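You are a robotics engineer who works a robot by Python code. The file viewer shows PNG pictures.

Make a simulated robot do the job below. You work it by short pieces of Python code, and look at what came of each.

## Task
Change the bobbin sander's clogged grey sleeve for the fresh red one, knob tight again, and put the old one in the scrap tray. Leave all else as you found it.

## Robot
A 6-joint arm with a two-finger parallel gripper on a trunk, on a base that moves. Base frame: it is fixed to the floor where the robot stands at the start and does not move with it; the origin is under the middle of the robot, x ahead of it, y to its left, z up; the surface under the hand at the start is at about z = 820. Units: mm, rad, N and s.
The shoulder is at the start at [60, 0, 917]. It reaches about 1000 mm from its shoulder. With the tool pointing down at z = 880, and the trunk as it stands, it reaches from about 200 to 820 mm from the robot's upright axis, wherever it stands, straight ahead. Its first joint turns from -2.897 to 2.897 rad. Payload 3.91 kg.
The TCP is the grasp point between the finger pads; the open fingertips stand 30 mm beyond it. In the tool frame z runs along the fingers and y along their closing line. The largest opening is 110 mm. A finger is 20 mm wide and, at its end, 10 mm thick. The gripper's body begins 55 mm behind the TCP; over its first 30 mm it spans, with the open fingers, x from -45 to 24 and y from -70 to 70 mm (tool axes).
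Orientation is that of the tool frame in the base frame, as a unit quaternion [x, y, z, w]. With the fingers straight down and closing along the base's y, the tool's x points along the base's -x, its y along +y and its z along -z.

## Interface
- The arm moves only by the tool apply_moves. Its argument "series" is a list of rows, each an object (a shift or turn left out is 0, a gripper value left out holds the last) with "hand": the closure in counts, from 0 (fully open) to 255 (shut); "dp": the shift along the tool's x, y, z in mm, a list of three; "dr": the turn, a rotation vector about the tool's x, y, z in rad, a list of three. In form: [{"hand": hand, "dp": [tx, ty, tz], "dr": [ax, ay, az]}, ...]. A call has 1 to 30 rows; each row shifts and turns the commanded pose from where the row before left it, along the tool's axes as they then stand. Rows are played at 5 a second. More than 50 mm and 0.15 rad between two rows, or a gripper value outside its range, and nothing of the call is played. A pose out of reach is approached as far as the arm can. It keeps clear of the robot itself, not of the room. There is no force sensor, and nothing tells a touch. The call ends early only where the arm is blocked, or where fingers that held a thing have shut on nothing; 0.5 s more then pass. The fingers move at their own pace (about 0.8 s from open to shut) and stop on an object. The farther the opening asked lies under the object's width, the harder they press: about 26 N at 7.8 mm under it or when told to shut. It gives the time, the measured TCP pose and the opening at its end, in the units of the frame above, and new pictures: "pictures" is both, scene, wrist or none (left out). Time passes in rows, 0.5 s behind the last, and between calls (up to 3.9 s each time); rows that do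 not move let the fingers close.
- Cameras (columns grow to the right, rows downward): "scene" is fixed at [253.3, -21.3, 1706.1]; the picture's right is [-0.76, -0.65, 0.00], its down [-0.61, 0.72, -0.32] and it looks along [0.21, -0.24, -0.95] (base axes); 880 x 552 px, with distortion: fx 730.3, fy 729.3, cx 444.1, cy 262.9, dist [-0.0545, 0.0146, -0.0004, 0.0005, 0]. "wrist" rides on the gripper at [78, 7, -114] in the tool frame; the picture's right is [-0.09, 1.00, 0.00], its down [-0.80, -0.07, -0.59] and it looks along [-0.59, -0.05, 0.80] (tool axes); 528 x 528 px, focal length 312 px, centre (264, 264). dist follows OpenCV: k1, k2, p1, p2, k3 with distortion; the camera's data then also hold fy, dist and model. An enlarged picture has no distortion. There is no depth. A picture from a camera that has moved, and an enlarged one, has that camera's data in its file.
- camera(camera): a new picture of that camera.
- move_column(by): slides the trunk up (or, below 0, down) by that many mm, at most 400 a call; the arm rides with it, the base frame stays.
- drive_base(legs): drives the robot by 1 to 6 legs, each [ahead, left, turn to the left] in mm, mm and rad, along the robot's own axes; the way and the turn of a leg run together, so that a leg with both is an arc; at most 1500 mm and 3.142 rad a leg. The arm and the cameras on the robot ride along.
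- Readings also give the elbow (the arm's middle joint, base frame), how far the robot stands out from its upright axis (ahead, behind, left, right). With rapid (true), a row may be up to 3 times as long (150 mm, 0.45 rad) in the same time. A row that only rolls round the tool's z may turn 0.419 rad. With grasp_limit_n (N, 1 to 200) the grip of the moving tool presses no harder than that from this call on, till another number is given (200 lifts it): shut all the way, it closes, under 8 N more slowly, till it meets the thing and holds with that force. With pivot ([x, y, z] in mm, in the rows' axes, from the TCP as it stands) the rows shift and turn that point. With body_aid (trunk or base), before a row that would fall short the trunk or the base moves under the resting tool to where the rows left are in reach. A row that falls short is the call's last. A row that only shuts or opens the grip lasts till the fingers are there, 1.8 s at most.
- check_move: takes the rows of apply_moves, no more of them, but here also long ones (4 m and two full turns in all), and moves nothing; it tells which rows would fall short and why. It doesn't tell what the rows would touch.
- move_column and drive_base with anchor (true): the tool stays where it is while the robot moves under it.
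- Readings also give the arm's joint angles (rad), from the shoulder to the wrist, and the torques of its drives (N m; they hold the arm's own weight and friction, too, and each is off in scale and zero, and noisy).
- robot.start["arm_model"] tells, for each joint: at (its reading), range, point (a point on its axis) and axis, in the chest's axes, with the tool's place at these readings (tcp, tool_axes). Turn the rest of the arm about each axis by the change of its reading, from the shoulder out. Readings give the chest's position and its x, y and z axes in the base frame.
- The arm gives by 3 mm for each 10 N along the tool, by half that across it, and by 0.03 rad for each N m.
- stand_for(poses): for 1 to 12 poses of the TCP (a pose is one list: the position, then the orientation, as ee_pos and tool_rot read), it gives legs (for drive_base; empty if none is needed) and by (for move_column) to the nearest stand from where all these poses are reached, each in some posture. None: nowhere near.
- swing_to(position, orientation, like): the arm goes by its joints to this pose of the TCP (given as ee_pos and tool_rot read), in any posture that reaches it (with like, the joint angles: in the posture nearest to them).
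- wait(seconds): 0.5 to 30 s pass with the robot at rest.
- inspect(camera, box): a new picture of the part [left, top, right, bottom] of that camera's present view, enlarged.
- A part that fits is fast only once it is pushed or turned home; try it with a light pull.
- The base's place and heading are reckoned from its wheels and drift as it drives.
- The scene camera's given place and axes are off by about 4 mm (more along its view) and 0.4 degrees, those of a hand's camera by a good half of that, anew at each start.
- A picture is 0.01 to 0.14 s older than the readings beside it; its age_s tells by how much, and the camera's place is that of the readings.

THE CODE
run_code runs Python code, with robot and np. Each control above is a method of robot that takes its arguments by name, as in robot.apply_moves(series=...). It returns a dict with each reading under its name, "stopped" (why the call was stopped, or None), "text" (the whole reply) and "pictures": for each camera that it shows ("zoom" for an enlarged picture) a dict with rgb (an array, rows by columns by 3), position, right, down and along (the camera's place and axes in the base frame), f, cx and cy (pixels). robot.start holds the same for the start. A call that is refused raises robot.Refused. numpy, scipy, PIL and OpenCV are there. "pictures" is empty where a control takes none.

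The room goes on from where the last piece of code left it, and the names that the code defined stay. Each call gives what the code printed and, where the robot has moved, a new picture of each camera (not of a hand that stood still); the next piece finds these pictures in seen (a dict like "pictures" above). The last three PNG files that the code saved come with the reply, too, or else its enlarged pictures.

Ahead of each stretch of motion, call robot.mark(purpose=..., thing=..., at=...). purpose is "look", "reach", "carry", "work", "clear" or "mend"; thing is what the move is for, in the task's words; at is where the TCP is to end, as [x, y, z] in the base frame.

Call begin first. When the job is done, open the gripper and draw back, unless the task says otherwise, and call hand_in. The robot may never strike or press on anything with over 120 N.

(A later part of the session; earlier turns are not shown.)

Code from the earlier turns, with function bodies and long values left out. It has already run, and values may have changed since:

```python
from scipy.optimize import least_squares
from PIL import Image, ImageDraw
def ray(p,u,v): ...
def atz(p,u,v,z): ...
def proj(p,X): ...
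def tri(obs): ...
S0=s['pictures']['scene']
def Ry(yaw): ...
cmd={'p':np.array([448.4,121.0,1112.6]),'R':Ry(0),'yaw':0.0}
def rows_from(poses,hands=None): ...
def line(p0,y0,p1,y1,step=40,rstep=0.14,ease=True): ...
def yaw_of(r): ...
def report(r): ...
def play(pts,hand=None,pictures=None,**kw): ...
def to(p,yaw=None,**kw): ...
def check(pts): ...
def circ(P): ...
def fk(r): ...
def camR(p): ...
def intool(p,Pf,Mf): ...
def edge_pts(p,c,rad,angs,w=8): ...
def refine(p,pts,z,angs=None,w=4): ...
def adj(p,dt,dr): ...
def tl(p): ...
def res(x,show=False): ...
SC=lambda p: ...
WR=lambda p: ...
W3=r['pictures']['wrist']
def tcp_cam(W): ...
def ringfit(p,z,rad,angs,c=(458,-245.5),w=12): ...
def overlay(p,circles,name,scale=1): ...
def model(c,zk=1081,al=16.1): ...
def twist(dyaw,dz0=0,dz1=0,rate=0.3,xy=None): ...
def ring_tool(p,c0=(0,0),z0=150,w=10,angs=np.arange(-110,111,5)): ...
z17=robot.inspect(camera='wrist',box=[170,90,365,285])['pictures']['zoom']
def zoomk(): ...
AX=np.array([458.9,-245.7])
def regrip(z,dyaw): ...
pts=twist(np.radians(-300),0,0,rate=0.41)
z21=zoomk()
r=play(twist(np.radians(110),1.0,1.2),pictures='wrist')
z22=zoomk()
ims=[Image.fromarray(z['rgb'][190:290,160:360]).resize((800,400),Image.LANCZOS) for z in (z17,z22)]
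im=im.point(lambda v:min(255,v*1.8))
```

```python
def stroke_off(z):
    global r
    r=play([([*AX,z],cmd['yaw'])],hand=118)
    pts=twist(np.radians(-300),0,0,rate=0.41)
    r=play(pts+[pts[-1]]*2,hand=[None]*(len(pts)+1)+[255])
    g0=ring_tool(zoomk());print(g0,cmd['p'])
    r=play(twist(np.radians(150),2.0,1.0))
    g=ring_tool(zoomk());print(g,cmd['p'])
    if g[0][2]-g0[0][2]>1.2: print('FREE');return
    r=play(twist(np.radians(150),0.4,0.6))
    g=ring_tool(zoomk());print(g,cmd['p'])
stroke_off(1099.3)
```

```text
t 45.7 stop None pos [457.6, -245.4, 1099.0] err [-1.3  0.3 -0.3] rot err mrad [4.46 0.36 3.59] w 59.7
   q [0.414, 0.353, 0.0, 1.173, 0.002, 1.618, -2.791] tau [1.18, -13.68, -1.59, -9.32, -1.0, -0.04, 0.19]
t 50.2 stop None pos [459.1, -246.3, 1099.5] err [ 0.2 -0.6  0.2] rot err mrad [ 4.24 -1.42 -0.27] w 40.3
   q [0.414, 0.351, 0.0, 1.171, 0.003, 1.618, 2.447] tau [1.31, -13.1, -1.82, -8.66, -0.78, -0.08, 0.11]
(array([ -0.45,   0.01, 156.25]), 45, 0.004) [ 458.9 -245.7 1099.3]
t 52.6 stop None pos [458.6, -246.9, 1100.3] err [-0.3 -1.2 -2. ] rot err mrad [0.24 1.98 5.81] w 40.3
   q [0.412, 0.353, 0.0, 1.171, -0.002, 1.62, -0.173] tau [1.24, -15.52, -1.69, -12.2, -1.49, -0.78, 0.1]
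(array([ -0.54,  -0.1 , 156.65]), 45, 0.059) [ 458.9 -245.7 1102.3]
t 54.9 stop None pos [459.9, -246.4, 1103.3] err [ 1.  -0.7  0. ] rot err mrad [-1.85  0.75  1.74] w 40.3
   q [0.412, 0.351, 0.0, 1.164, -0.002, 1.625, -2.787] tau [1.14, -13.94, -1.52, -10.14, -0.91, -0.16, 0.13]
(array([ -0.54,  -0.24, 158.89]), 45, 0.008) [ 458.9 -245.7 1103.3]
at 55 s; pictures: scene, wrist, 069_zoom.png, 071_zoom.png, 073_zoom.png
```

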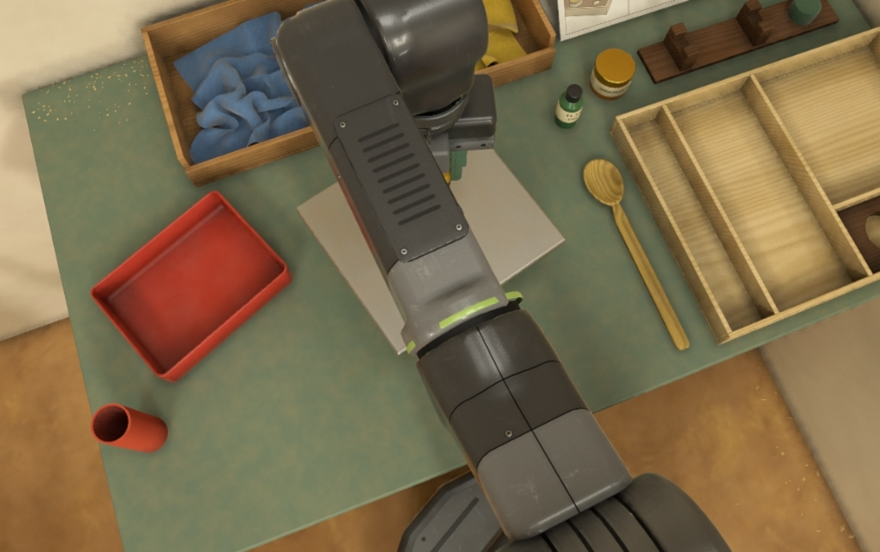

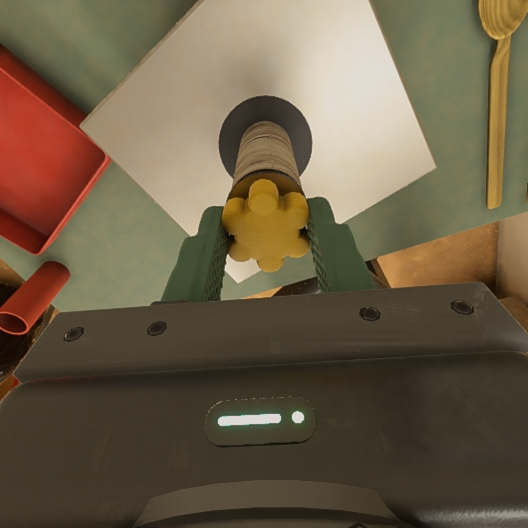

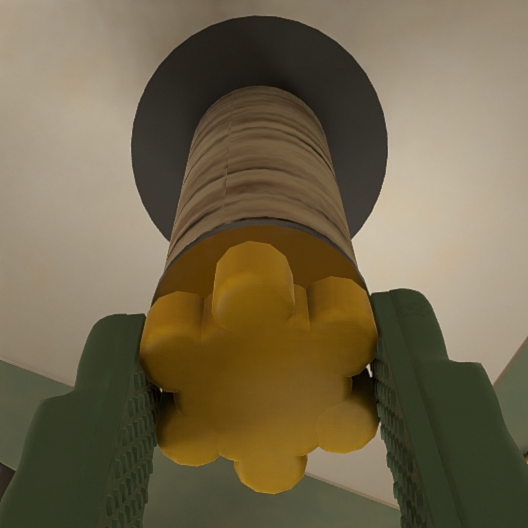

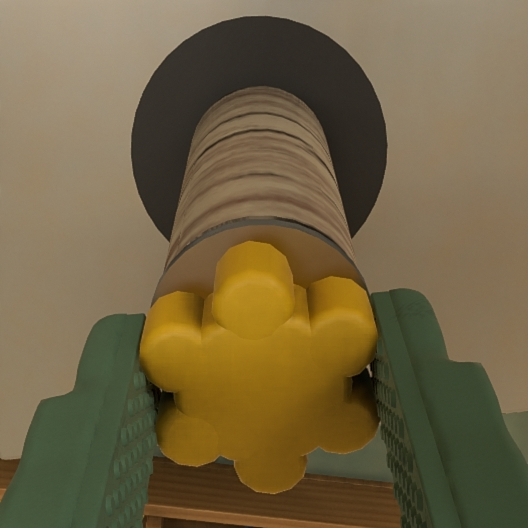

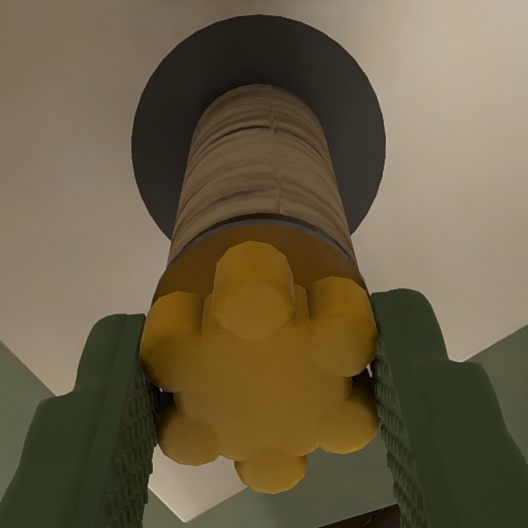

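```python
zk_ref=zoomk()
robot.mark(purpose='carry',thing='knob',at=[*AX,1150])
y=cmd['yaw']
r=play([([*AX,z],y) for z in (1106,1111,1118,1128,1140,1150)],pictures='wrist')
z23=zoomk();print(ring_tool(z23,z0=206))
z24=robot.inspect(camera='wrist',box=[220,115,310,205])['pictures']['zoom']
```

```text
t 56.4 stop None pos [460.4, -245.0, 1149.2] err [ 1.5  0.7 -0.8] rot err mrad [-0.   -0.   -0.87] w 40.3
   q [0.412, 0.353, 0.0, 1.035, -0.002, 1.754, -2.784] tau [1.38, -14.11, -1.98, -10.04, -0.97, 0.03, 0.12]
(array([ -2.  ,   0.43, 205.52]), 38, 0.021)
at 56 s; pictures: scene, wrist, 075_zoom.png, 077_zoom.png, 078_zoom.png
```

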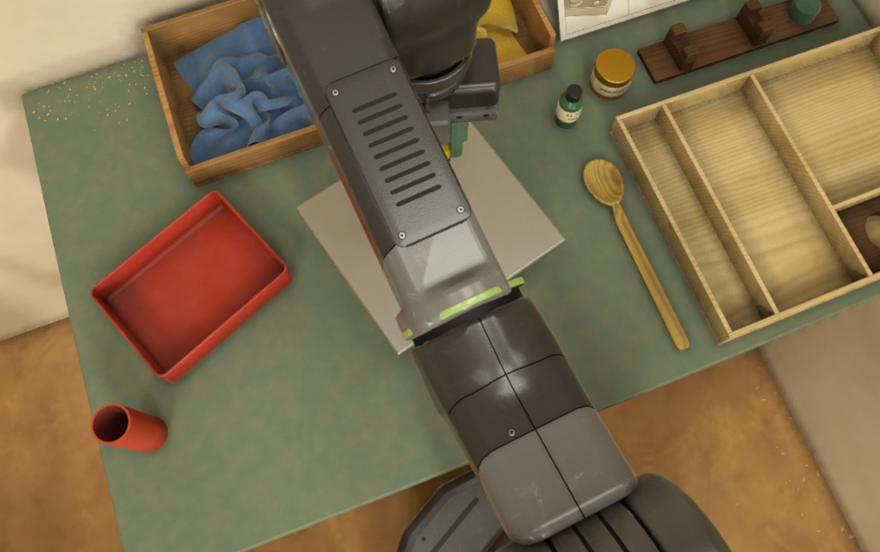

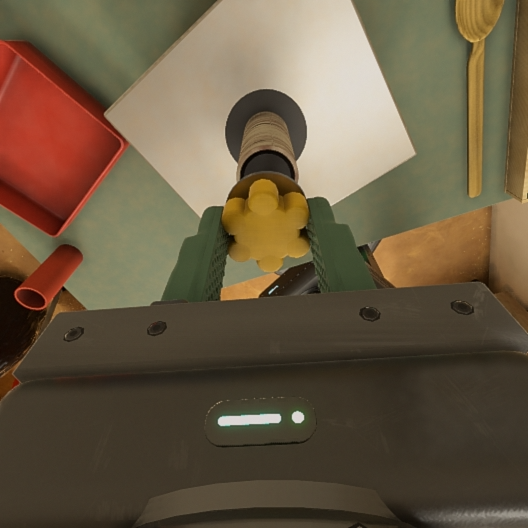

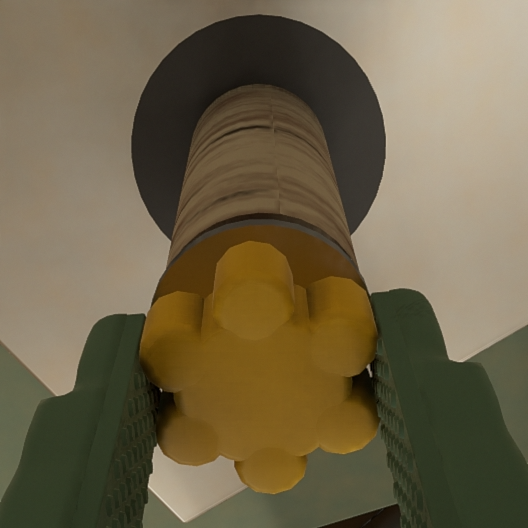

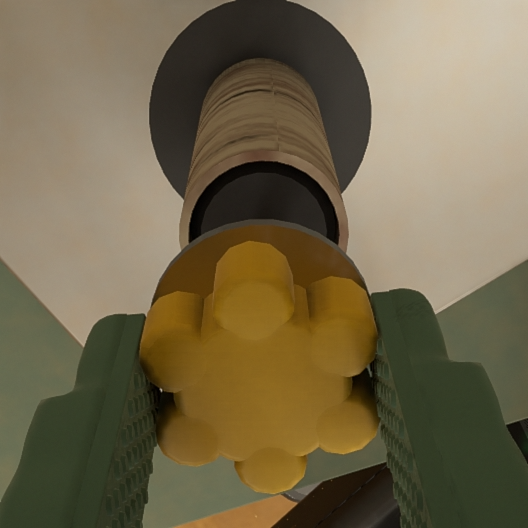

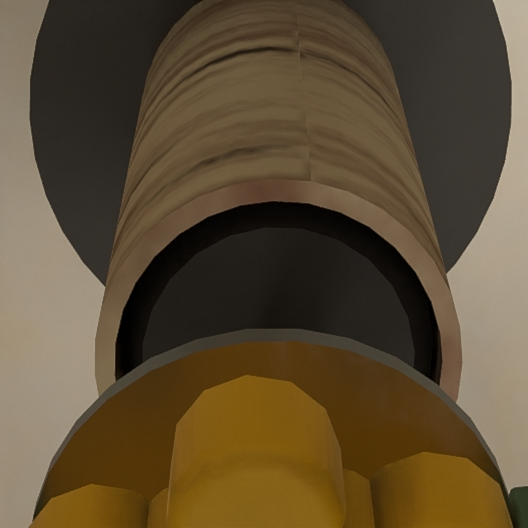

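```python
KP=np.array([501,-331.])
for z in (1150,1145,1140): print(z,proj(WR(tl(W3)),[cmd['R'].inv().apply(np.array([458.5,-245.5,h])-[*KP,z]) for h in (1054,1066)]).ravel())
r=play(to([*KP,1146],step=30),pictures='both')
z25=robot.inspect(camera='wrist',box=[215,220,325,310])['pictures']['zoom']
z26=robot.inspect(camera='scene',box=[400,40,540,190])['pictures']['zoom']
```

```text
1150 [238.59 278.1  237.66 287.13]
1145 [238.21 281.78 237.26 291.09]
1140 [237.82 285.58 236.84 295.18]
t 57.8 stop None pos [500.9, -330.8, 1146.3] err [-0.1  0.2  0.3] rot err mrad [ 0.75  1.85 -0.87] w 40.3
   q [0.524, 0.555, 0.0, 0.761, -0.002, 1.826, -2.897] tau [1.09, -19.23, -1.51, -9.47, -1.09, -0.18, 0.17]
at 58 s; pictures: scene, wrist, 081_zoom.png, 082_zoom.png
```

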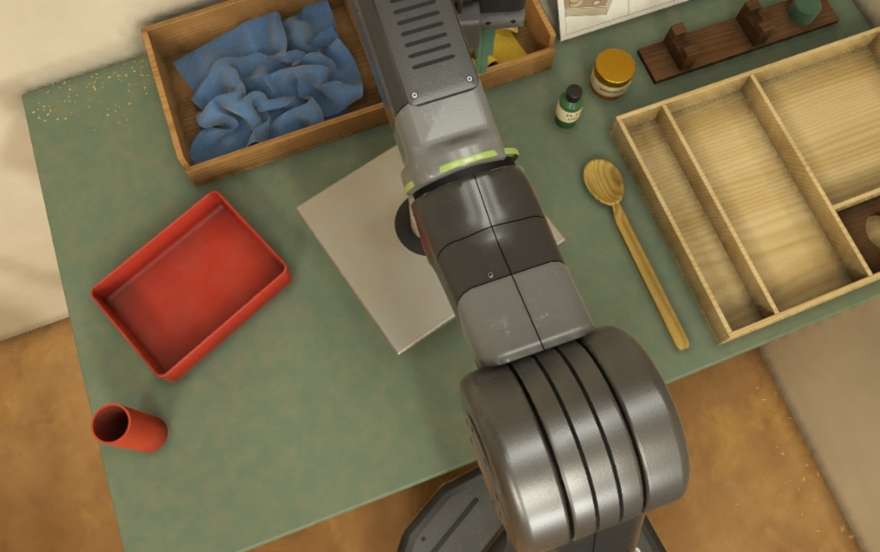

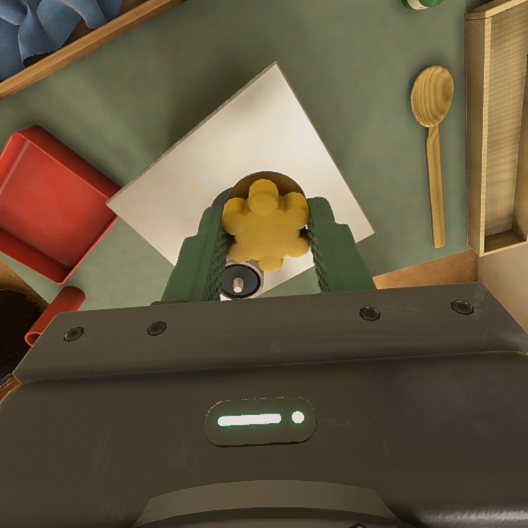

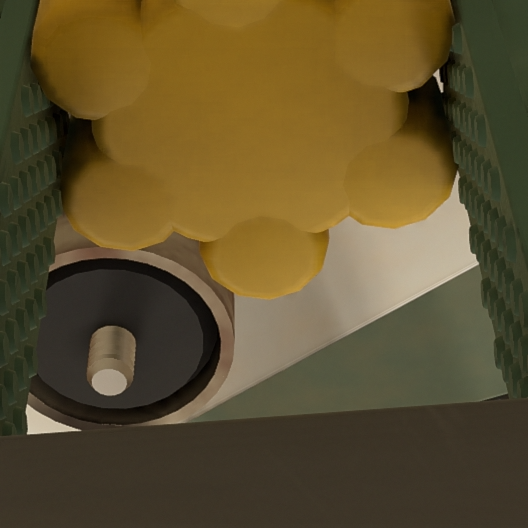

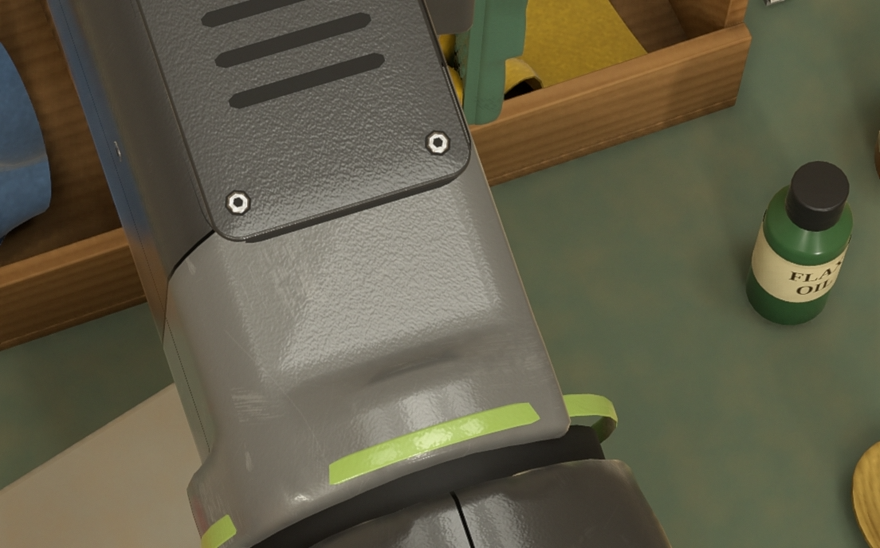

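```python
q=WR(tl(z24))
for z in (88,90,92,94,96): print(z,'out',circ([atz(q,*u,z) for u in [(95,355),(462,345),(280,179),(175,208),(372,203),(123,262),(435,260)]]),'in',circ([atz(q,*u,z) for u in [(116,355),(442,345),(280,202),(190,225),(365,225)]]),'drum',circ([atz(q,*u,z) for u in [(142,350),(415,350),(280,227),(190,257),(375,262)]]))
q=WR(tl(zk_ref))
for z in (34,36,38,40,42): print(z,'washer bottom',circ([atz(WR(tl(z24)),*u,z) for u in [(266,328),(170,350),(100,393),(50,466),(360,338),(440,382),(490,440)]]))
q=WR(z25)
for z in range(1050,1074,3): print(z,atz(q,112,340,z),atz(q,109,382,z),np.linalg.norm(atz(q,88,360,z)-atz(q,135,360,z)))
```

```text
88 out (array([0.31, 0.95]), np.float64(20.97), np.float64(0.08)) in (array([0.22, 0.97]), np.float64(18.64), np.float64(0.11)) drum (array([0.6, 1. ]), np.float64(15.62), np.float64(0.09))
90 out (array([-0.45,  0.9 ]), np.float64(21.18), np.float64(0.09)) in (array([-0.55,  0.92]), np.float64(18.83), np.float64(0.11)) drum (array([-0.16,  0.95]), np.float64(15.78), np.float64(0.09))
92 out (array([-1.22,  0.86]), np.float64(21.39), np.float64(0.09)) in (array([-1.31,  0.88]), np.float64(19.01), np.float64(0.11)) drum (array([-0.91,  0.9 ]), np.float64(15.93), np.float64(0.09))
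94 out (array([-1.98,  0.81]), np.float64(21.59), np.float64(0.09)) in (array([-2.07,  0.83]), np.float64(19.2), np.float64(0.11)) drum (array([-1.67,  0.86]), np.float64(16.09), np.float64(0.09))
96 out (array([-2.74,  0.77]), np.float64(21.8), np.float64(0.09)) in (array([-2.84,  0.78]), np.float64(19.38), np.float64(0.11)) drum (array([-2.43,  0.81]), np.float64(16.24), np.float64(0.09))
34 washer bottom (array([2.55, 0.4 ]), np.float64(21.91), np.float64(0.09))
36 washer bottom (array([1.54, 0.33]), np.float64(22.21), np.float64(0.09))
38 washer bottom (array([0.53, 0.26]), np.float64(22.5), np.float64(0.09))
40 washer bottom (array([-0.47,  0.19]), np.float64(22.8), np.float64(0.09))
42 washer bottom (array([-1.48,  0.12]), np.float64(23.09), np.float64(0.09))
1050 [ 454.46 -241.71 1050.  ] [ 448.68 -233.36 1050.  ] 8.634507640512277
1053 [ 455.83 -243.79 1053.  ] [ 450.14 -235.56 1053.  ] 8.511604753605777
1056 [ 457.21 -245.87 1056.  ] [ 451.6  -237.75 1056.  ] 8.38870186669926
1059 [ 458.58 -247.95 1059.  ] [ 453.05 -239.95 1059.  ] 8.265798979792654
1062 [ 459.96 -250.02 1062.  ] [ 454.51 -242.15 1062.  ] 8.142896092886112
1065 [ 461.33 -252.1  1065.  ] [ 455.97 -244.34 1065.  ] 8.01999320597957
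1068 [ 462.7  -254.18 1068.  ] [ 457.42 -246.54 1068.  ] 7.897090319073008
1071 [ 464.08 -256.26 1071.  ] [ 458.88 -248.74 1071.  ] 7.774187432166447
at 58 s; pictures: none, as the robot has not moved
```

```python
robot.mark(purpose='carry',thing='knob',at=[*KP,984])
r=play([([*KP,z],y) for z in (1130,1098,1064,1034,1012,998,990,986,984.0)],pictures='wrist')
z27=zoomk()
```

```text
t 59.9 stop None pos [501.5, -330.1, 982.5] err [ 0.5  0.9 -1.5] rot err mrad [ 1.5   3.71 -0.87] w 40.3
   q [0.524, 0.595, 0.0, 1.15, -0.002, 1.396, -2.896] tau [1.54, -19.06, -1.64, -9.65, -0.99, -0.09, 0.14]
at 60 s; pictures: scene, wrist, 085_zoom.png
```

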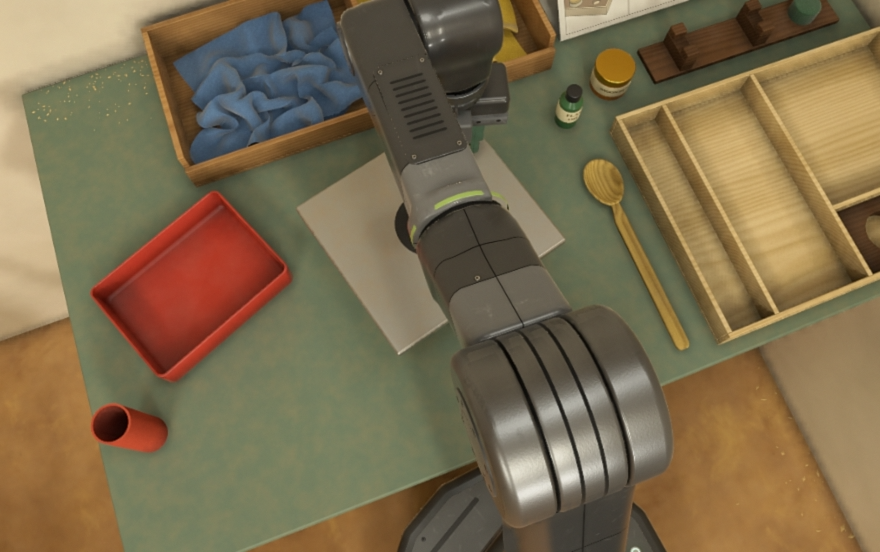

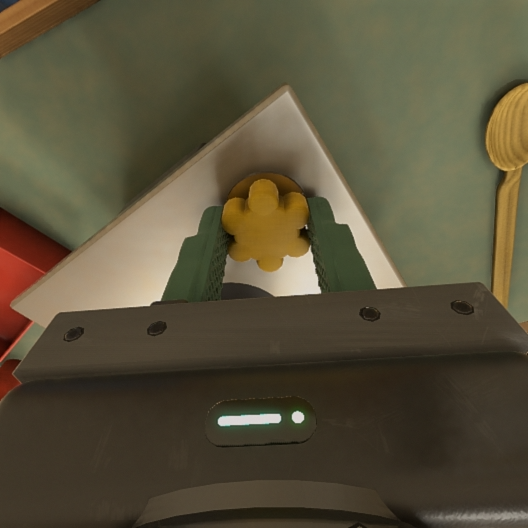

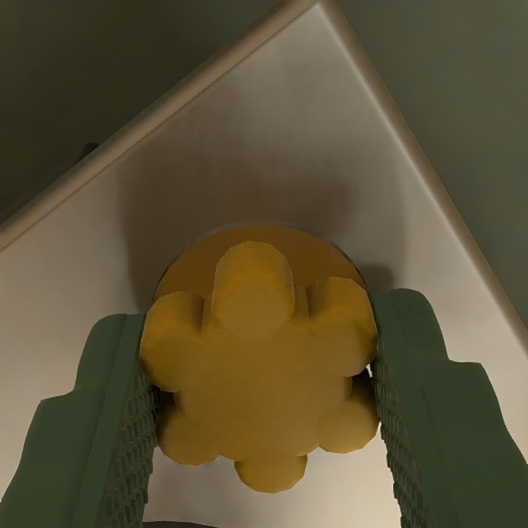

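```python
robot.mark(purpose='clear',thing='knob',at=[*KP,984])
r=play([([*KP,984.0],y)],hand=105)
z28=zoomk()
from scipy.interpolate import CubicSpline
def path(way,vmax=42,v0=10,v1=8,acc=14,rad=30,yaw=None):
    # polyline with rounded corners, eased speed (mm a row)
    W=[cmd['p'].copy()]+[np.array(w,float) for w in way];P=[W[0]]
    for i in range(1,len(W)-1):
        a,b=W[i-1]-W[i],W[i+1]-W[i];la,lb=np.linalg.norm(a),np.linalg.norm(b)
        rr=rad[i-1] if isinstance(rad,(list,tuple)) else rad
        A=W[i]+a/la*min(rr,la*(1 if i==1 else .5));B=W[i]+b/lb*min(rr,lb*(1 if i==len(W)-2 else .5))
        P+=[(1-t)**2*A+2*t*(1-t)*W[i]+t*t*B for t in np.linspace(0,1,15)]
    P.append(W[-1]);P=np.array(P);S=np.r_[0,np.cumsum(np.linalg.norm(np.diff(P,axis=0),axis=1))]
    ss=np.linspace(0,S[-1],600);v=np.minimum(vmax,np.minimum(np.sqrt(v0**2+2*acc*ss),np.sqrt(v1**2+2*acc*.5*(S[-1]-ss))))
    T=np.r_[0,np.cumsum(np.diff(ss)/v[1:])];n=int(np.ceil(T[-1]));sk=np.interp(np.linspace(0,T[-1],n+1)[1:],T,ss)
    y0=cmd['yaw'];y1=y0 if yaw is None else yaw
    return [(np.array([np.interp(k,S,P[:,j]) for j in range(3)]),y0+(y1-y0)*(i+1)/n) for i,k in enumerate(sk)]
robot.mark(purpose='reach',thing='clogged grey sleeve',at=[*AX,1048])
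pts=path([[*KP,1115],[*AX,1115],[*AX,1048]],rad=[45,22],v0=5,v1=3,vmax=34);print(np.array([p for p,_ in pts]))
r=play(pts,pictures='wrist')
z29=zoomk();print(ring_tool(z29,z0=104,angs=np.arange(-100,101,5)))
```

```text
t 60.7 stop None pos [501.3, -330.3, 982.6] err [ 0.3  0.7 -1.4] rot err mrad [ 2.25  5.56 -2.72] w 64.6
   q [0.525, 0.595, 0.0, 1.15, 0.0, 1.398, -2.897] tau [1.22, -18.74, -1.37, -9.04, -0.95, -0.1, 0.13]
[[ 501.   -331.    996.28]
 [ 501.   -331.   1022.08]
 [ 501.   -331.   1055.49]
 [ 499.87 -328.71 1088.67]
 [ 490.08 -308.87 1111.9 ]
 [ 475.43 -279.2  1115.  ]
 [ 461.65 -251.26 1110.11]
 [ 458.9  -245.7  1085.68]
 [ 458.9  -245.7  1066.36]
 [ 458.9  -245.7  1053.8 ]
 [ 458.9  -245.7  1048.  ]]
t 63.3 stop None pos [458.5, -246.5, 1048.9] err [-0.4 -0.8  0.9] rot err mrad [ 2.25  5.56 -2.72] w 64.6
   q [0.414, 0.374, 0.0, 1.288, 0.0, 1.482, -2.786] tau [1.06, -14.49, -1.7, -9.69, -0.96, -0.07, 0.18]
(array([ -0.37,  -1.13, 104.36]), 41, 0.039)
at 63 s; pictures: scene, wrist, 088_zoom.png, 090_zoom.png
```

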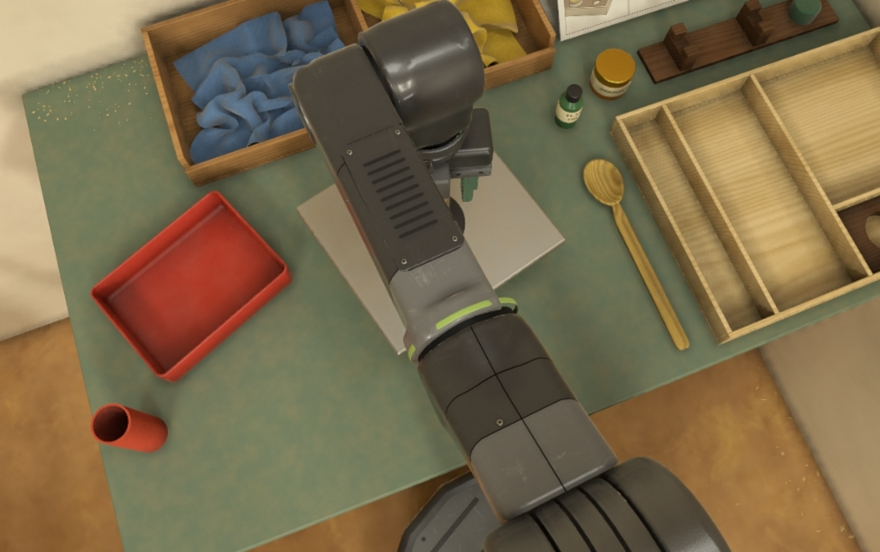

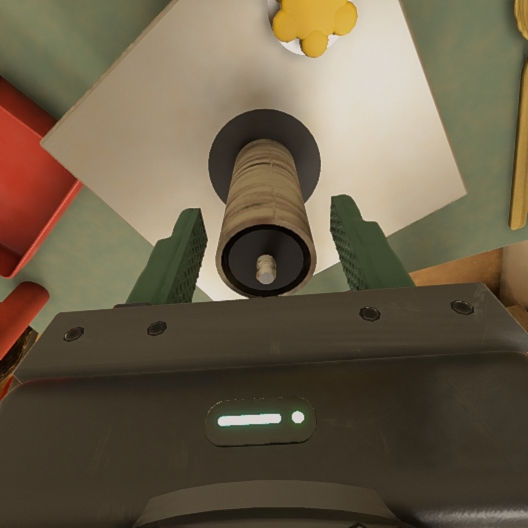

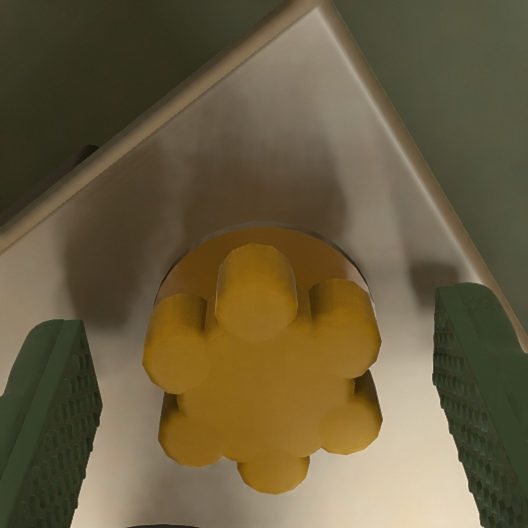

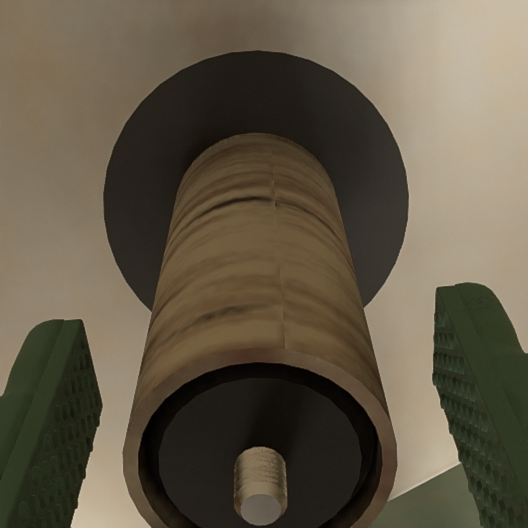

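```python
z30=robot.inspect(camera='wrist',box=[205,195,325,315])['pictures']['zoom']
d=cmd['R'].apply([-0.2,-0.7,0]);AS=AX+d[:2];print(AS)
r=play([([*AS,1048],y)]*2,hand=[135,255])
robot.mark(purpose='work',thing='clogged grey sleeve',at=[*AS,1190])
r=play([([*AS,z],y) for z in (1050,1054,1060,1068,1076)],pictures='wrist')
def zooms(): return robot.inspect(camera='wrist',box=[160,90,375,305])['pictures']['zoom']
z31=zooms();print(ring_tool(z31,z0=132,angs=np.arange(-100,101,5)))
print('tray',np.array([atz(SC(S0),*q,855) for q in [(92,293),(216,191),(290,266),(166,379)]]))
```

```text
[ 459.24 -245.06]
t 65.0 stop None pos [459.2, -246.8, 1048.1] err [-0.04 -1.74  0.1 ] rot err mrad [-1.85  0.75 -2.72] w 42.3
   q [0.41, 0.37, 0.0, 1.293, -0.002, 1.478, -2.782] tau [1.35, -14.13, -1.81, -9.44, -1.02, -0.1, 0.15]
t 66.4 stop None pos [459.3, -247.1, 1075.5] err [ 0.06 -2.04 -0.5 ] rot err mrad [ 0.75  1.85 -2.72] w 42.3
   q [0.41, 0.36, 0.0, 1.229, -0.002, 1.555, -2.782] tau [0.71, -14.65, -1.93, -9.44, -0.88, -0.27, 0.17]
(array([ -0.41,   0.07, 132.37]), 41, 0.02)
tray [[ 736.14   70.68  855.  ]
 [ 719.28 -124.75  855.  ]
 [ 575.61 -114.98  855.  ]
 [ 587.84   81.92  855.  ]]
at 66 s; pictures: scene, wrist, 092_zoom.png, 095_zoom.png
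```

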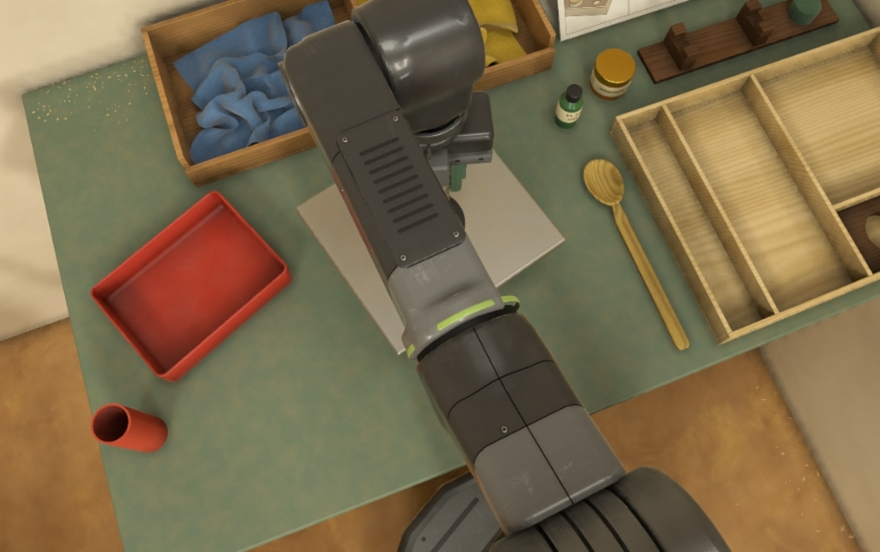

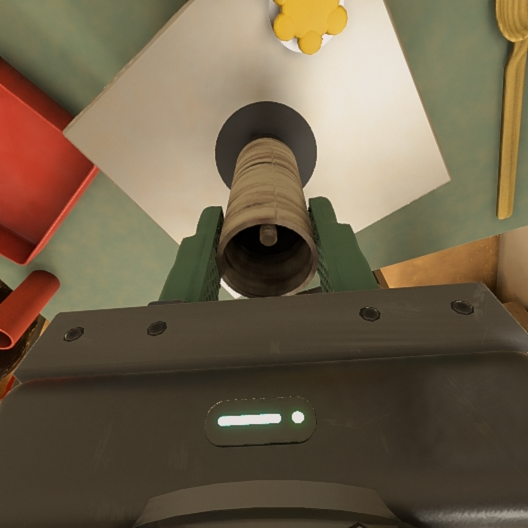

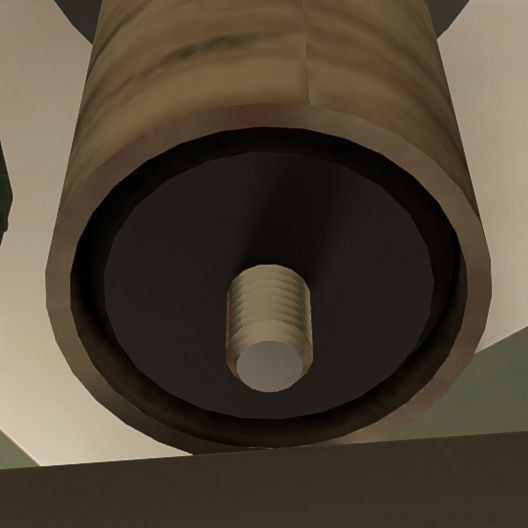

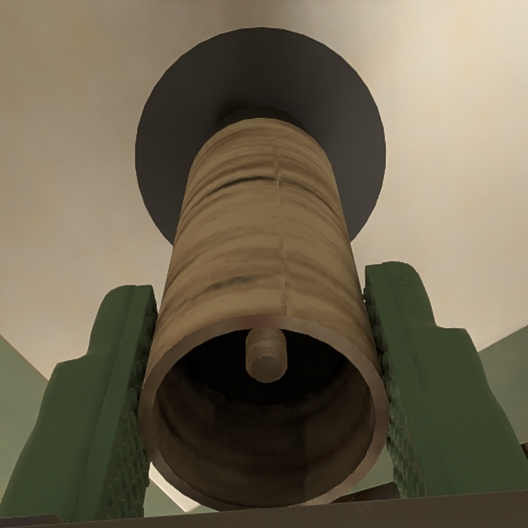

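```python
pts=path([[AS[0]-.4,AS[1]-.3,1186]],vmax=20,v0=6,v1=8)
check(pts+[([540,-130,1186],y),([652,-22,1030],y),([652,-22,927],y)])
r=play(pts,pictures='wrist')
z32=zooms();print(ring_tool(z32,z0=242,angs=np.arange(-100,101,5)))
z33=robot.inspect(camera='wrist',box=[220,75,310,165])['pictures']['zoom'];print(ring_tool(z33,z0=242,w=14))
```

```text
every row is in reach
t 68.2 stop None pos [459.0, -246.2, 1186.9] err [ 0.16 -0.84  0.9 ] rot err mrad [-1.85  0.75 -2.72] w 42.3
   q [0.412, 0.356, 0.0, 0.927, -0.002, 1.859, -2.784] tau [1.42, -13.34, -1.53, -9.47, -0.94, -0.09, 0.15]
(array([ -0.07,  -1.17, 243.28]), 26, 0.008)
(array([ -0.04,  -1.04, 242.72]), 45, 0.035)
at 68 s; pictures: scene, wrist, 099_zoom.png, 100_zoom.png
```

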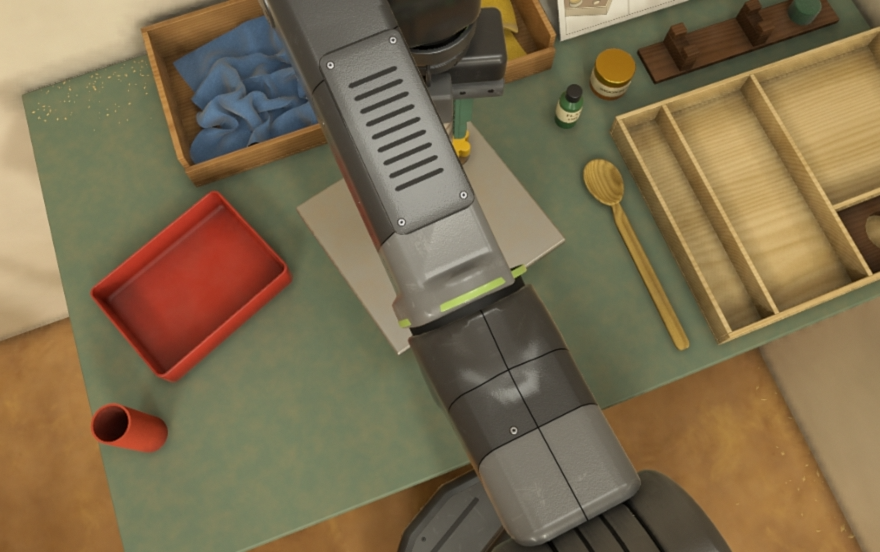

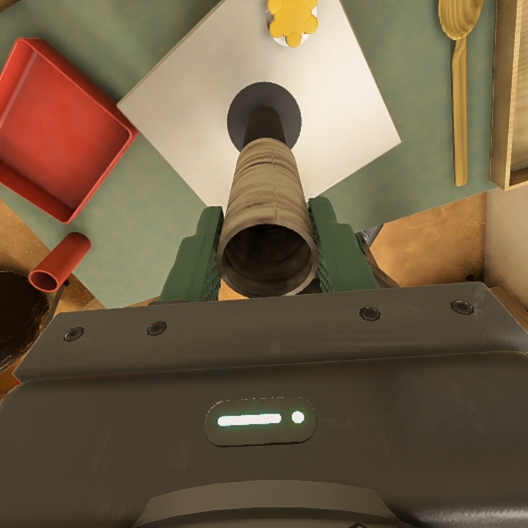

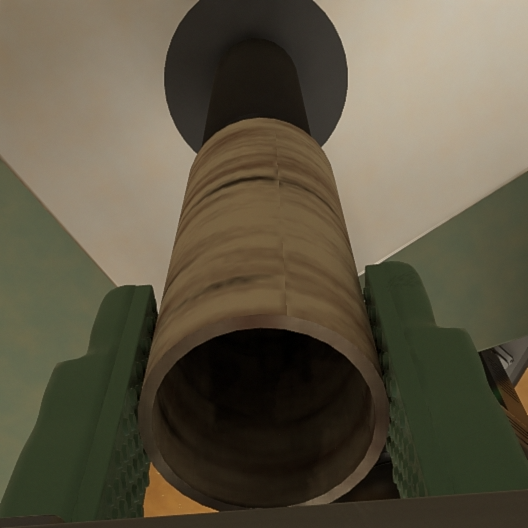

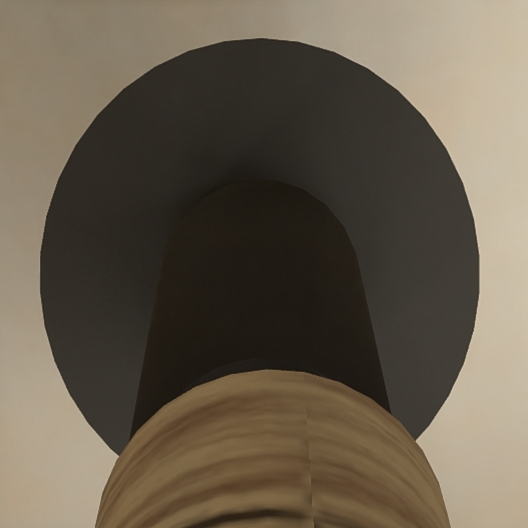

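```python
TP=np.array([650,-24.])
robot.mark(purpose='carry',thing='clogged grey sleeve',at=[*TP,926.5])
pts=path([[510,-186,1188],[*TP,1075],[*TP,926.5]],rad=[40,70],vmax=42,v0=8,v1=1.5,acc=11);print(np.array([p for p,_ in pts]))
check(pts)
r=play(pts,pictures='both')
z34=zooms()
z35=robot.inspect(camera='scene',box=[385,120,495,260])['pictures']['zoom']
```

```text
[[ 467.89 -234.86 1186.35]
 [ 484.   -216.17 1186.98]
 [ 507.05 -189.44 1183.8 ]
 [ 532.58 -159.87 1169.75]
 [ 556.69 -131.98 1150.32]
 [ 580.78 -104.09 1130.87]
 [ 604.88  -76.21 1111.42]
 [ 627.52  -50.01 1088.48]
 [ 643.07  -32.02 1056.4 ]
 [ 649.26  -24.85 1022.87]
 [ 650.    -24.    993.34]
 [ 650.    -24.    969.18]
 [ 650.    -24.    950.43]
 [ 650.    -24.    937.1 ]
 [ 650.    -24.    929.19]
 [ 650.    -24.    926.5 ]]
every row is in reach
t 72.1 stop None pos [650.9, -25.2, 925.1] err [ 0.9 -1.2 -1.4] rot err mrad [-1.85  0.75 -2.72] w 42.3
   q [-0.068, 0.733, 0.0, 1.089, -0.002, 1.319, -2.304] tau [1.43, -21.81, -1.62, -8.56, -1.04, -0.03, 0.14]
at 72 s; pictures: scene, wrist, 104_zoom.png, 105_zoom.png
```

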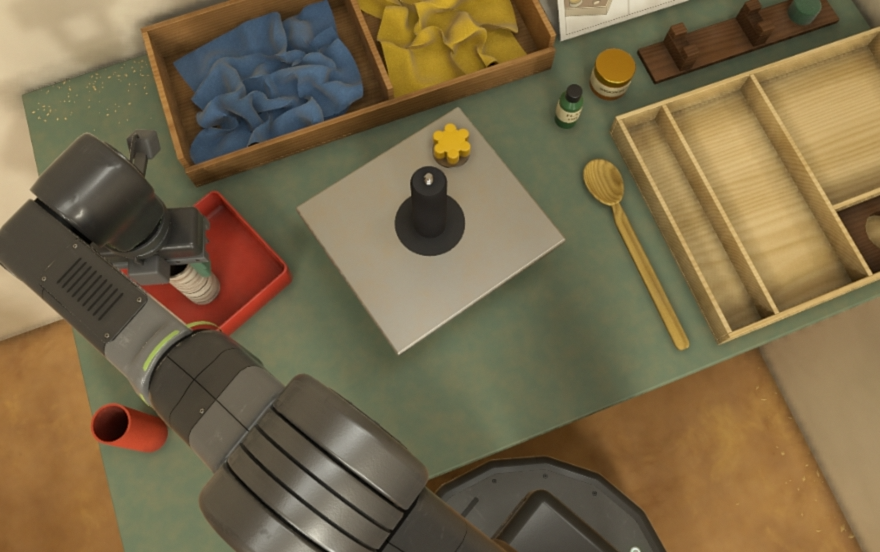

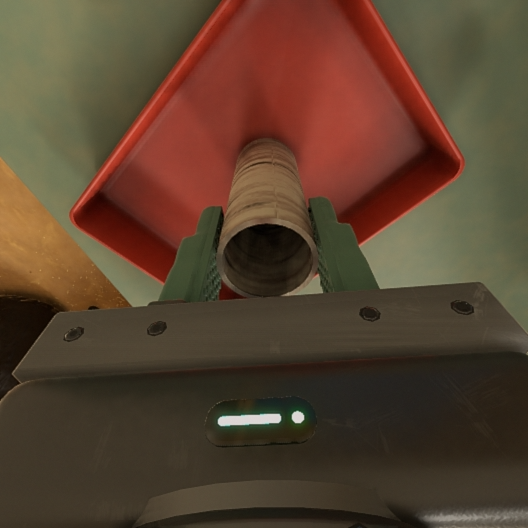

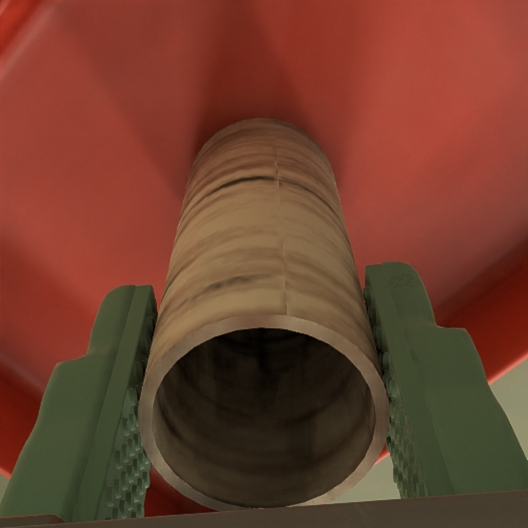

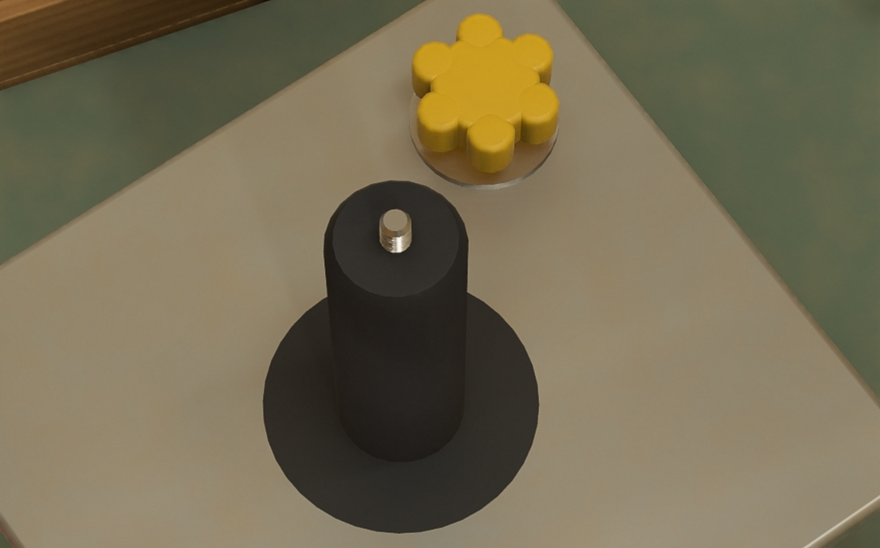

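```python
robot.mark(purpose='clear',thing='clogged grey sleeve',at=[*TP,926.5])
r=play([([*TP,926.5],y)],hand=100)
z36=zooms()
FP=np.array([567.6,144.2])
robot.mark(purpose='reach',thing='fresh red sleeve',at=[*FP,924])
pts=path([[*TP,995],[*FP,995],[*FP,972]],rad=[30,23],vmax=36,v0=4,v1=5,acc=12);print(np.array([p for p,_ in pts]))
r=play(pts,pictures='both')
z37=robot.inspect(camera='wrist',box=[195,100,340,245])['pictures']['zoom']
```

```text
t 72.9 stop None pos [651.6, -26.3, 925.5] err [ 1.6 -2.3 -1. ] rot err mrad [-1.85  0.75 -2.72] w 67.4
   q [-0.068, 0.733, 0.0, 1.091, -0.002, 1.318, -2.304] tau [1.11, -21.89, -1.43, -9.01, -0.95, -0.05, 0.18]
[[650.   -24.   936.51]
 [650.   -24.   957.64]
 [646.66 -17.19 987.57]
 [632.21  12.31 995.  ]
 [616.96  43.44 995.  ]
 [601.92  74.14 995.  ]
 [588.9  100.71 995.  ]
 [578.33 122.29 995.  ]
 [570.66 137.96 990.29]
 [567.92 143.55 979.29]
 [567.6  144.2  972.  ]]
t 75.7 stop None pos [567.6, 143.6, 970.2] err [ 0.  -0.6 -1.8] rot err mrad [-3.71  1.5  -2.72] w 67.4
   q [-0.4, 0.555, 0.0, 1.253, 0.0, 1.335, -1.972] tau [1.4, -18.0, -1.59, -8.68, -0.91, -0.14, 0.13]
at 76 s; pictures: scene, wrist, 108_zoom.png, 110_zoom.png
```

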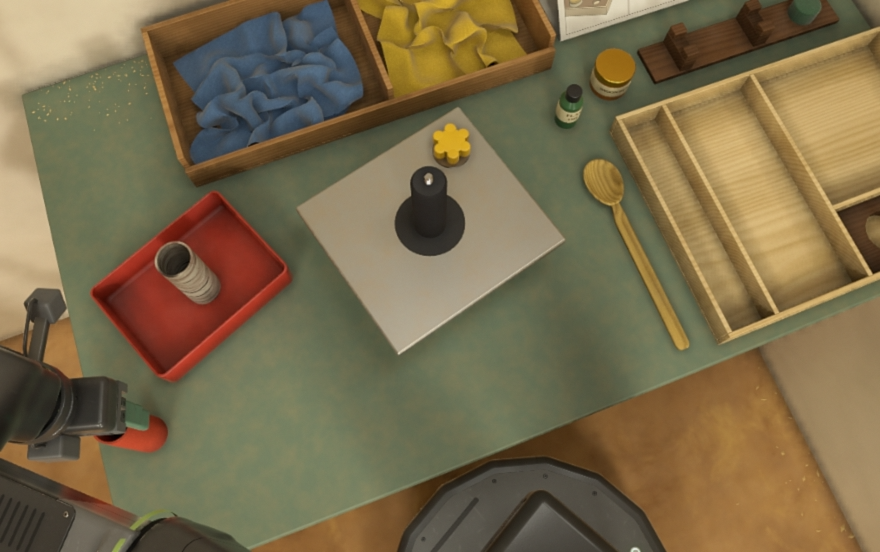

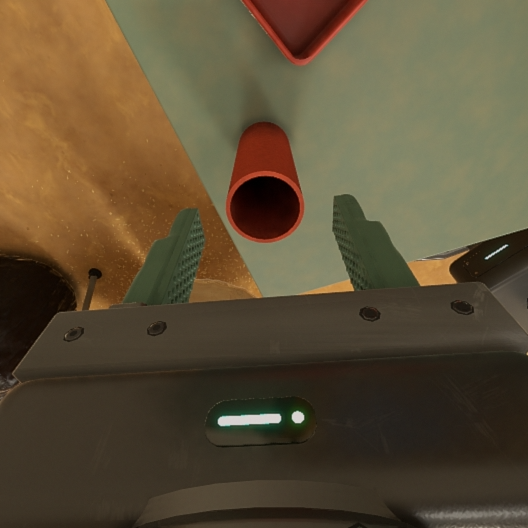

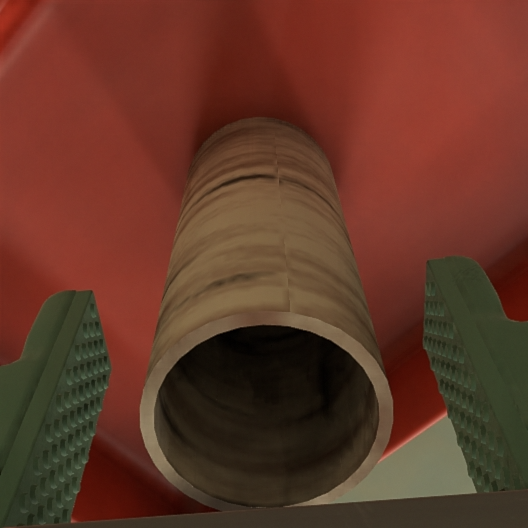

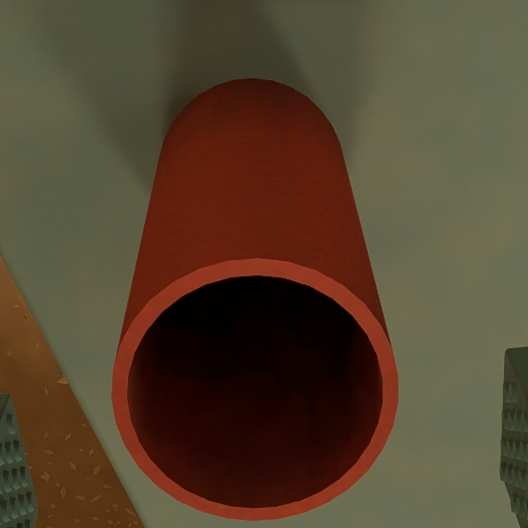

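```python
def circ_tool(p,rad,c0,z0,angs,w=5,fixz=False):
    q=WR(tl(p));c=np.array(c0,float);z=z0
    for it in range(2):
        pts=edge_pts(q,[*c,z],rad,angs,w if it==0 else 3)
        f=lambda x:[np.linalg.norm(atz(q,*u,x[2])[:2]-x[:2])-rad for u in pts]+[(x[2]-z0)*(10 if fixz else 0)]
        so=least_squares(f,[*c,z],loss='soft_l1',f_scale=.1);c,z=so.x[:2],so.x[2]
    return so.x,len(pts),round(float(np.median(np.abs(so.fun))),3)
def init(p,pts,rad):
    q=WR(tl(p));f=lambda x:[np.linalg.norm(atz(q,*u,x[2])[:2]-x[:2])-rad for u in pts]
    return least_squares(f,[0,0,20]).x
i=init(z37,[(111,395),(399,385),(255,258),(255,520)],21.43)
top=circ_tool(z37,21.43,i[:2],i[2],np.arange(0,360,5));print('red top',top)
print('red bottom',circ_tool(z37,21.43,i[:2],top[0][2]+112,np.arange(-70,71,5),fixz=True,w=8))
i=init(z32,[(139,420),(389,410),(262,314),(200,496)],21.43)
t0=circ_tool(z32,19.0,i[:2],i[2],np.arange(-130,131,5));print('old top',i,t0)
print('old bottom',circ_tool(z32,21.43,i[:2],t0[0][2]+112,np.arange(-70,71,5),fixz=True,w=8))
print('drum width',np.linalg.norm(atz(SC(z35),324,250,1050)-atz(SC(z35),468,250,1050)))
```

```text
red top (array([ 0.96, -0.88, 39.74]), 72, 0.035)
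red bottom (array([  0.76,  -1.36, 151.74]), 29, 0.025)
old top [-0.87 -0.   -6.28] (array([ 0.4 , -0.14, -9.2 ]), 52, 0.035)
old bottom (array([  0.67,   0.23, 102.8 ]), 29, 0.021)
drum width 36.50475806466286
at 76 s; pictures: none, as the robot has not moved
```

```python
FP=FP+cmd['R'].apply([0.8,-0.9,0])[:2];print(FP)
pts=[([*FP,z],y) for z in (963,947,933,926,924,924,924)]
r=play(pts,hand=[None,None,None,120,140,None,255],pictures='wrist')
def held(p):
    t=circ_tool(p,19.0,(0.3,0),-8.5,np.arange(-130,131,5),w=7)
    b=circ_tool(p,21.43,t[0][:2],t[0][2]+112,np.arange(-70,71,5),fixz=True,w=8);print('top',t,'bottom',b);return t[0],b[0]
z38=zooms();held(z38)
```

```text
[568.8  144.29]
t 78.0 stop None pos [570.1, 142.9, 923.3] err [ 1.3  -1.39 -0.7 ] rot err mrad [0.39 6.31 0.99] w 41.5
   q [-0.398, 0.604, 0.0, 1.316, 0.002, 1.225, -1.974] tau [1.34, -18.47, -1.65, -8.46, -0.9, -0.1, 0.15]
top (array([-0.58, -0.08, -8.12]), 53, 0.013) bottom (array([ -0.57,  -0.1 , 103.88]), 29, 0.017)
at 78 s; pictures: scene, wrist, 113_zoom.png
```

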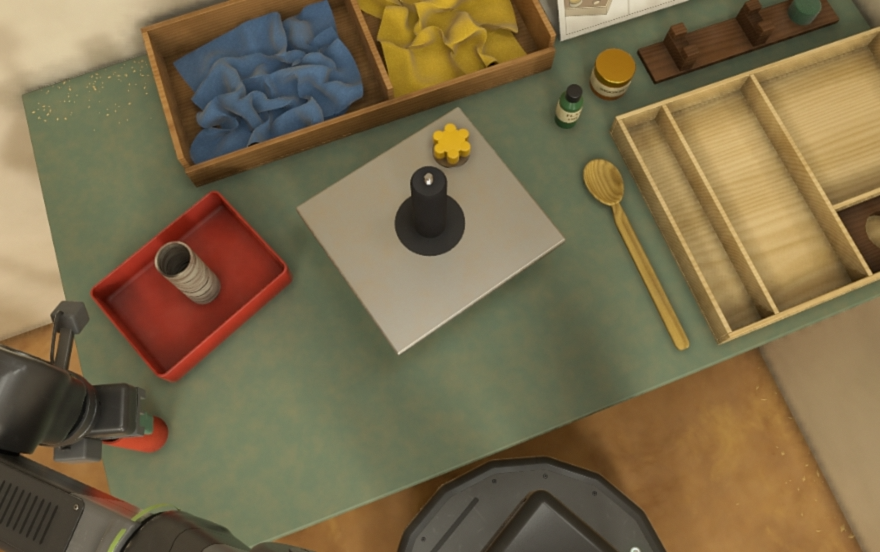

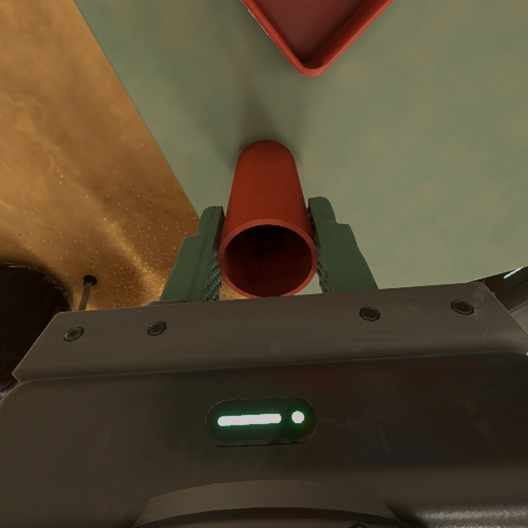

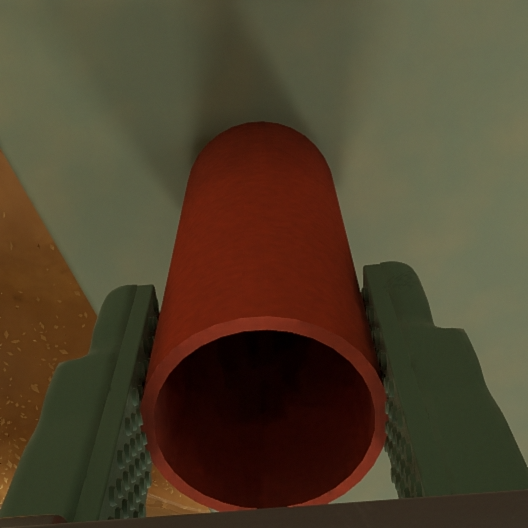

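```python
A2=np.array([459.3,-245.5])
robot.mark(purpose='carry',thing='fresh red sleeve',at=[*A2,1048])
pts=path([[*FP,1050],[485,-150,1192],[*A2,1192],[*A2,1177]],rad=[70,45,15],vmax=42,v0=5,v1=3,acc=12);print(np.array([p for p,_ in pts]))
check(pts)
r=play(pts,pictures='wrist')
z39=zooms();held(z39)
z40=robot.inspect(camera='wrist',box=[220,75,310,165])['pictures']['zoom'];print(ring_tool(z40,z0=233,w=16))
```

```text
[[ 568.8   144.29  935.74]
 [ 568.8   144.29  959.05]
 [ 568.59  143.57  993.93]
 [ 565.49  132.65 1033.32]
 [ 558.22  107.12 1064.52]
 [ 548.37   72.56 1084.61]
 [ 538.12   36.55 1101.99]
 [ 527.87    0.54 1119.36]
 [ 517.61  -35.47 1136.74]
 [ 507.36  -71.49 1154.12]
 [ 497.1  -107.5  1171.49]
 [ 487.08 -143.07 1185.23]
 [ 478.26 -175.14 1191.14]
 [ 470.96 -202.18 1192.  ]
 [ 465.18 -223.64 1192.  ]
 [ 460.98 -239.26 1190.21]
 [ 459.43 -245.02 1181.86]
 [ 459.3  -245.5  1177.  ]]
every row is in reach
t 82.5 stop None pos [461.0, -247.2, 1176.0] err [ 1.7 -1.7 -1. ] rot err mrad [0.39 6.31 0.99] w 41.6
   q [0.412, 0.36, 0.0, 0.953, -0.003, 1.833, -2.784] tau [1.38, -14.45, -1.91, -9.82, -1.01, -0.18, 0.18]
top (array([-0.48, -0.09, -8.21]), 52, 0.027) bottom (array([ -0.39,  -0.06, 103.79]), 28, 0.064)
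(array([ -1.39,  -1.41, 232.62]), 45, 0.04)
at 83 s; pictures: scene, wrist, 117_zoom.png, 118_zoom.png
```

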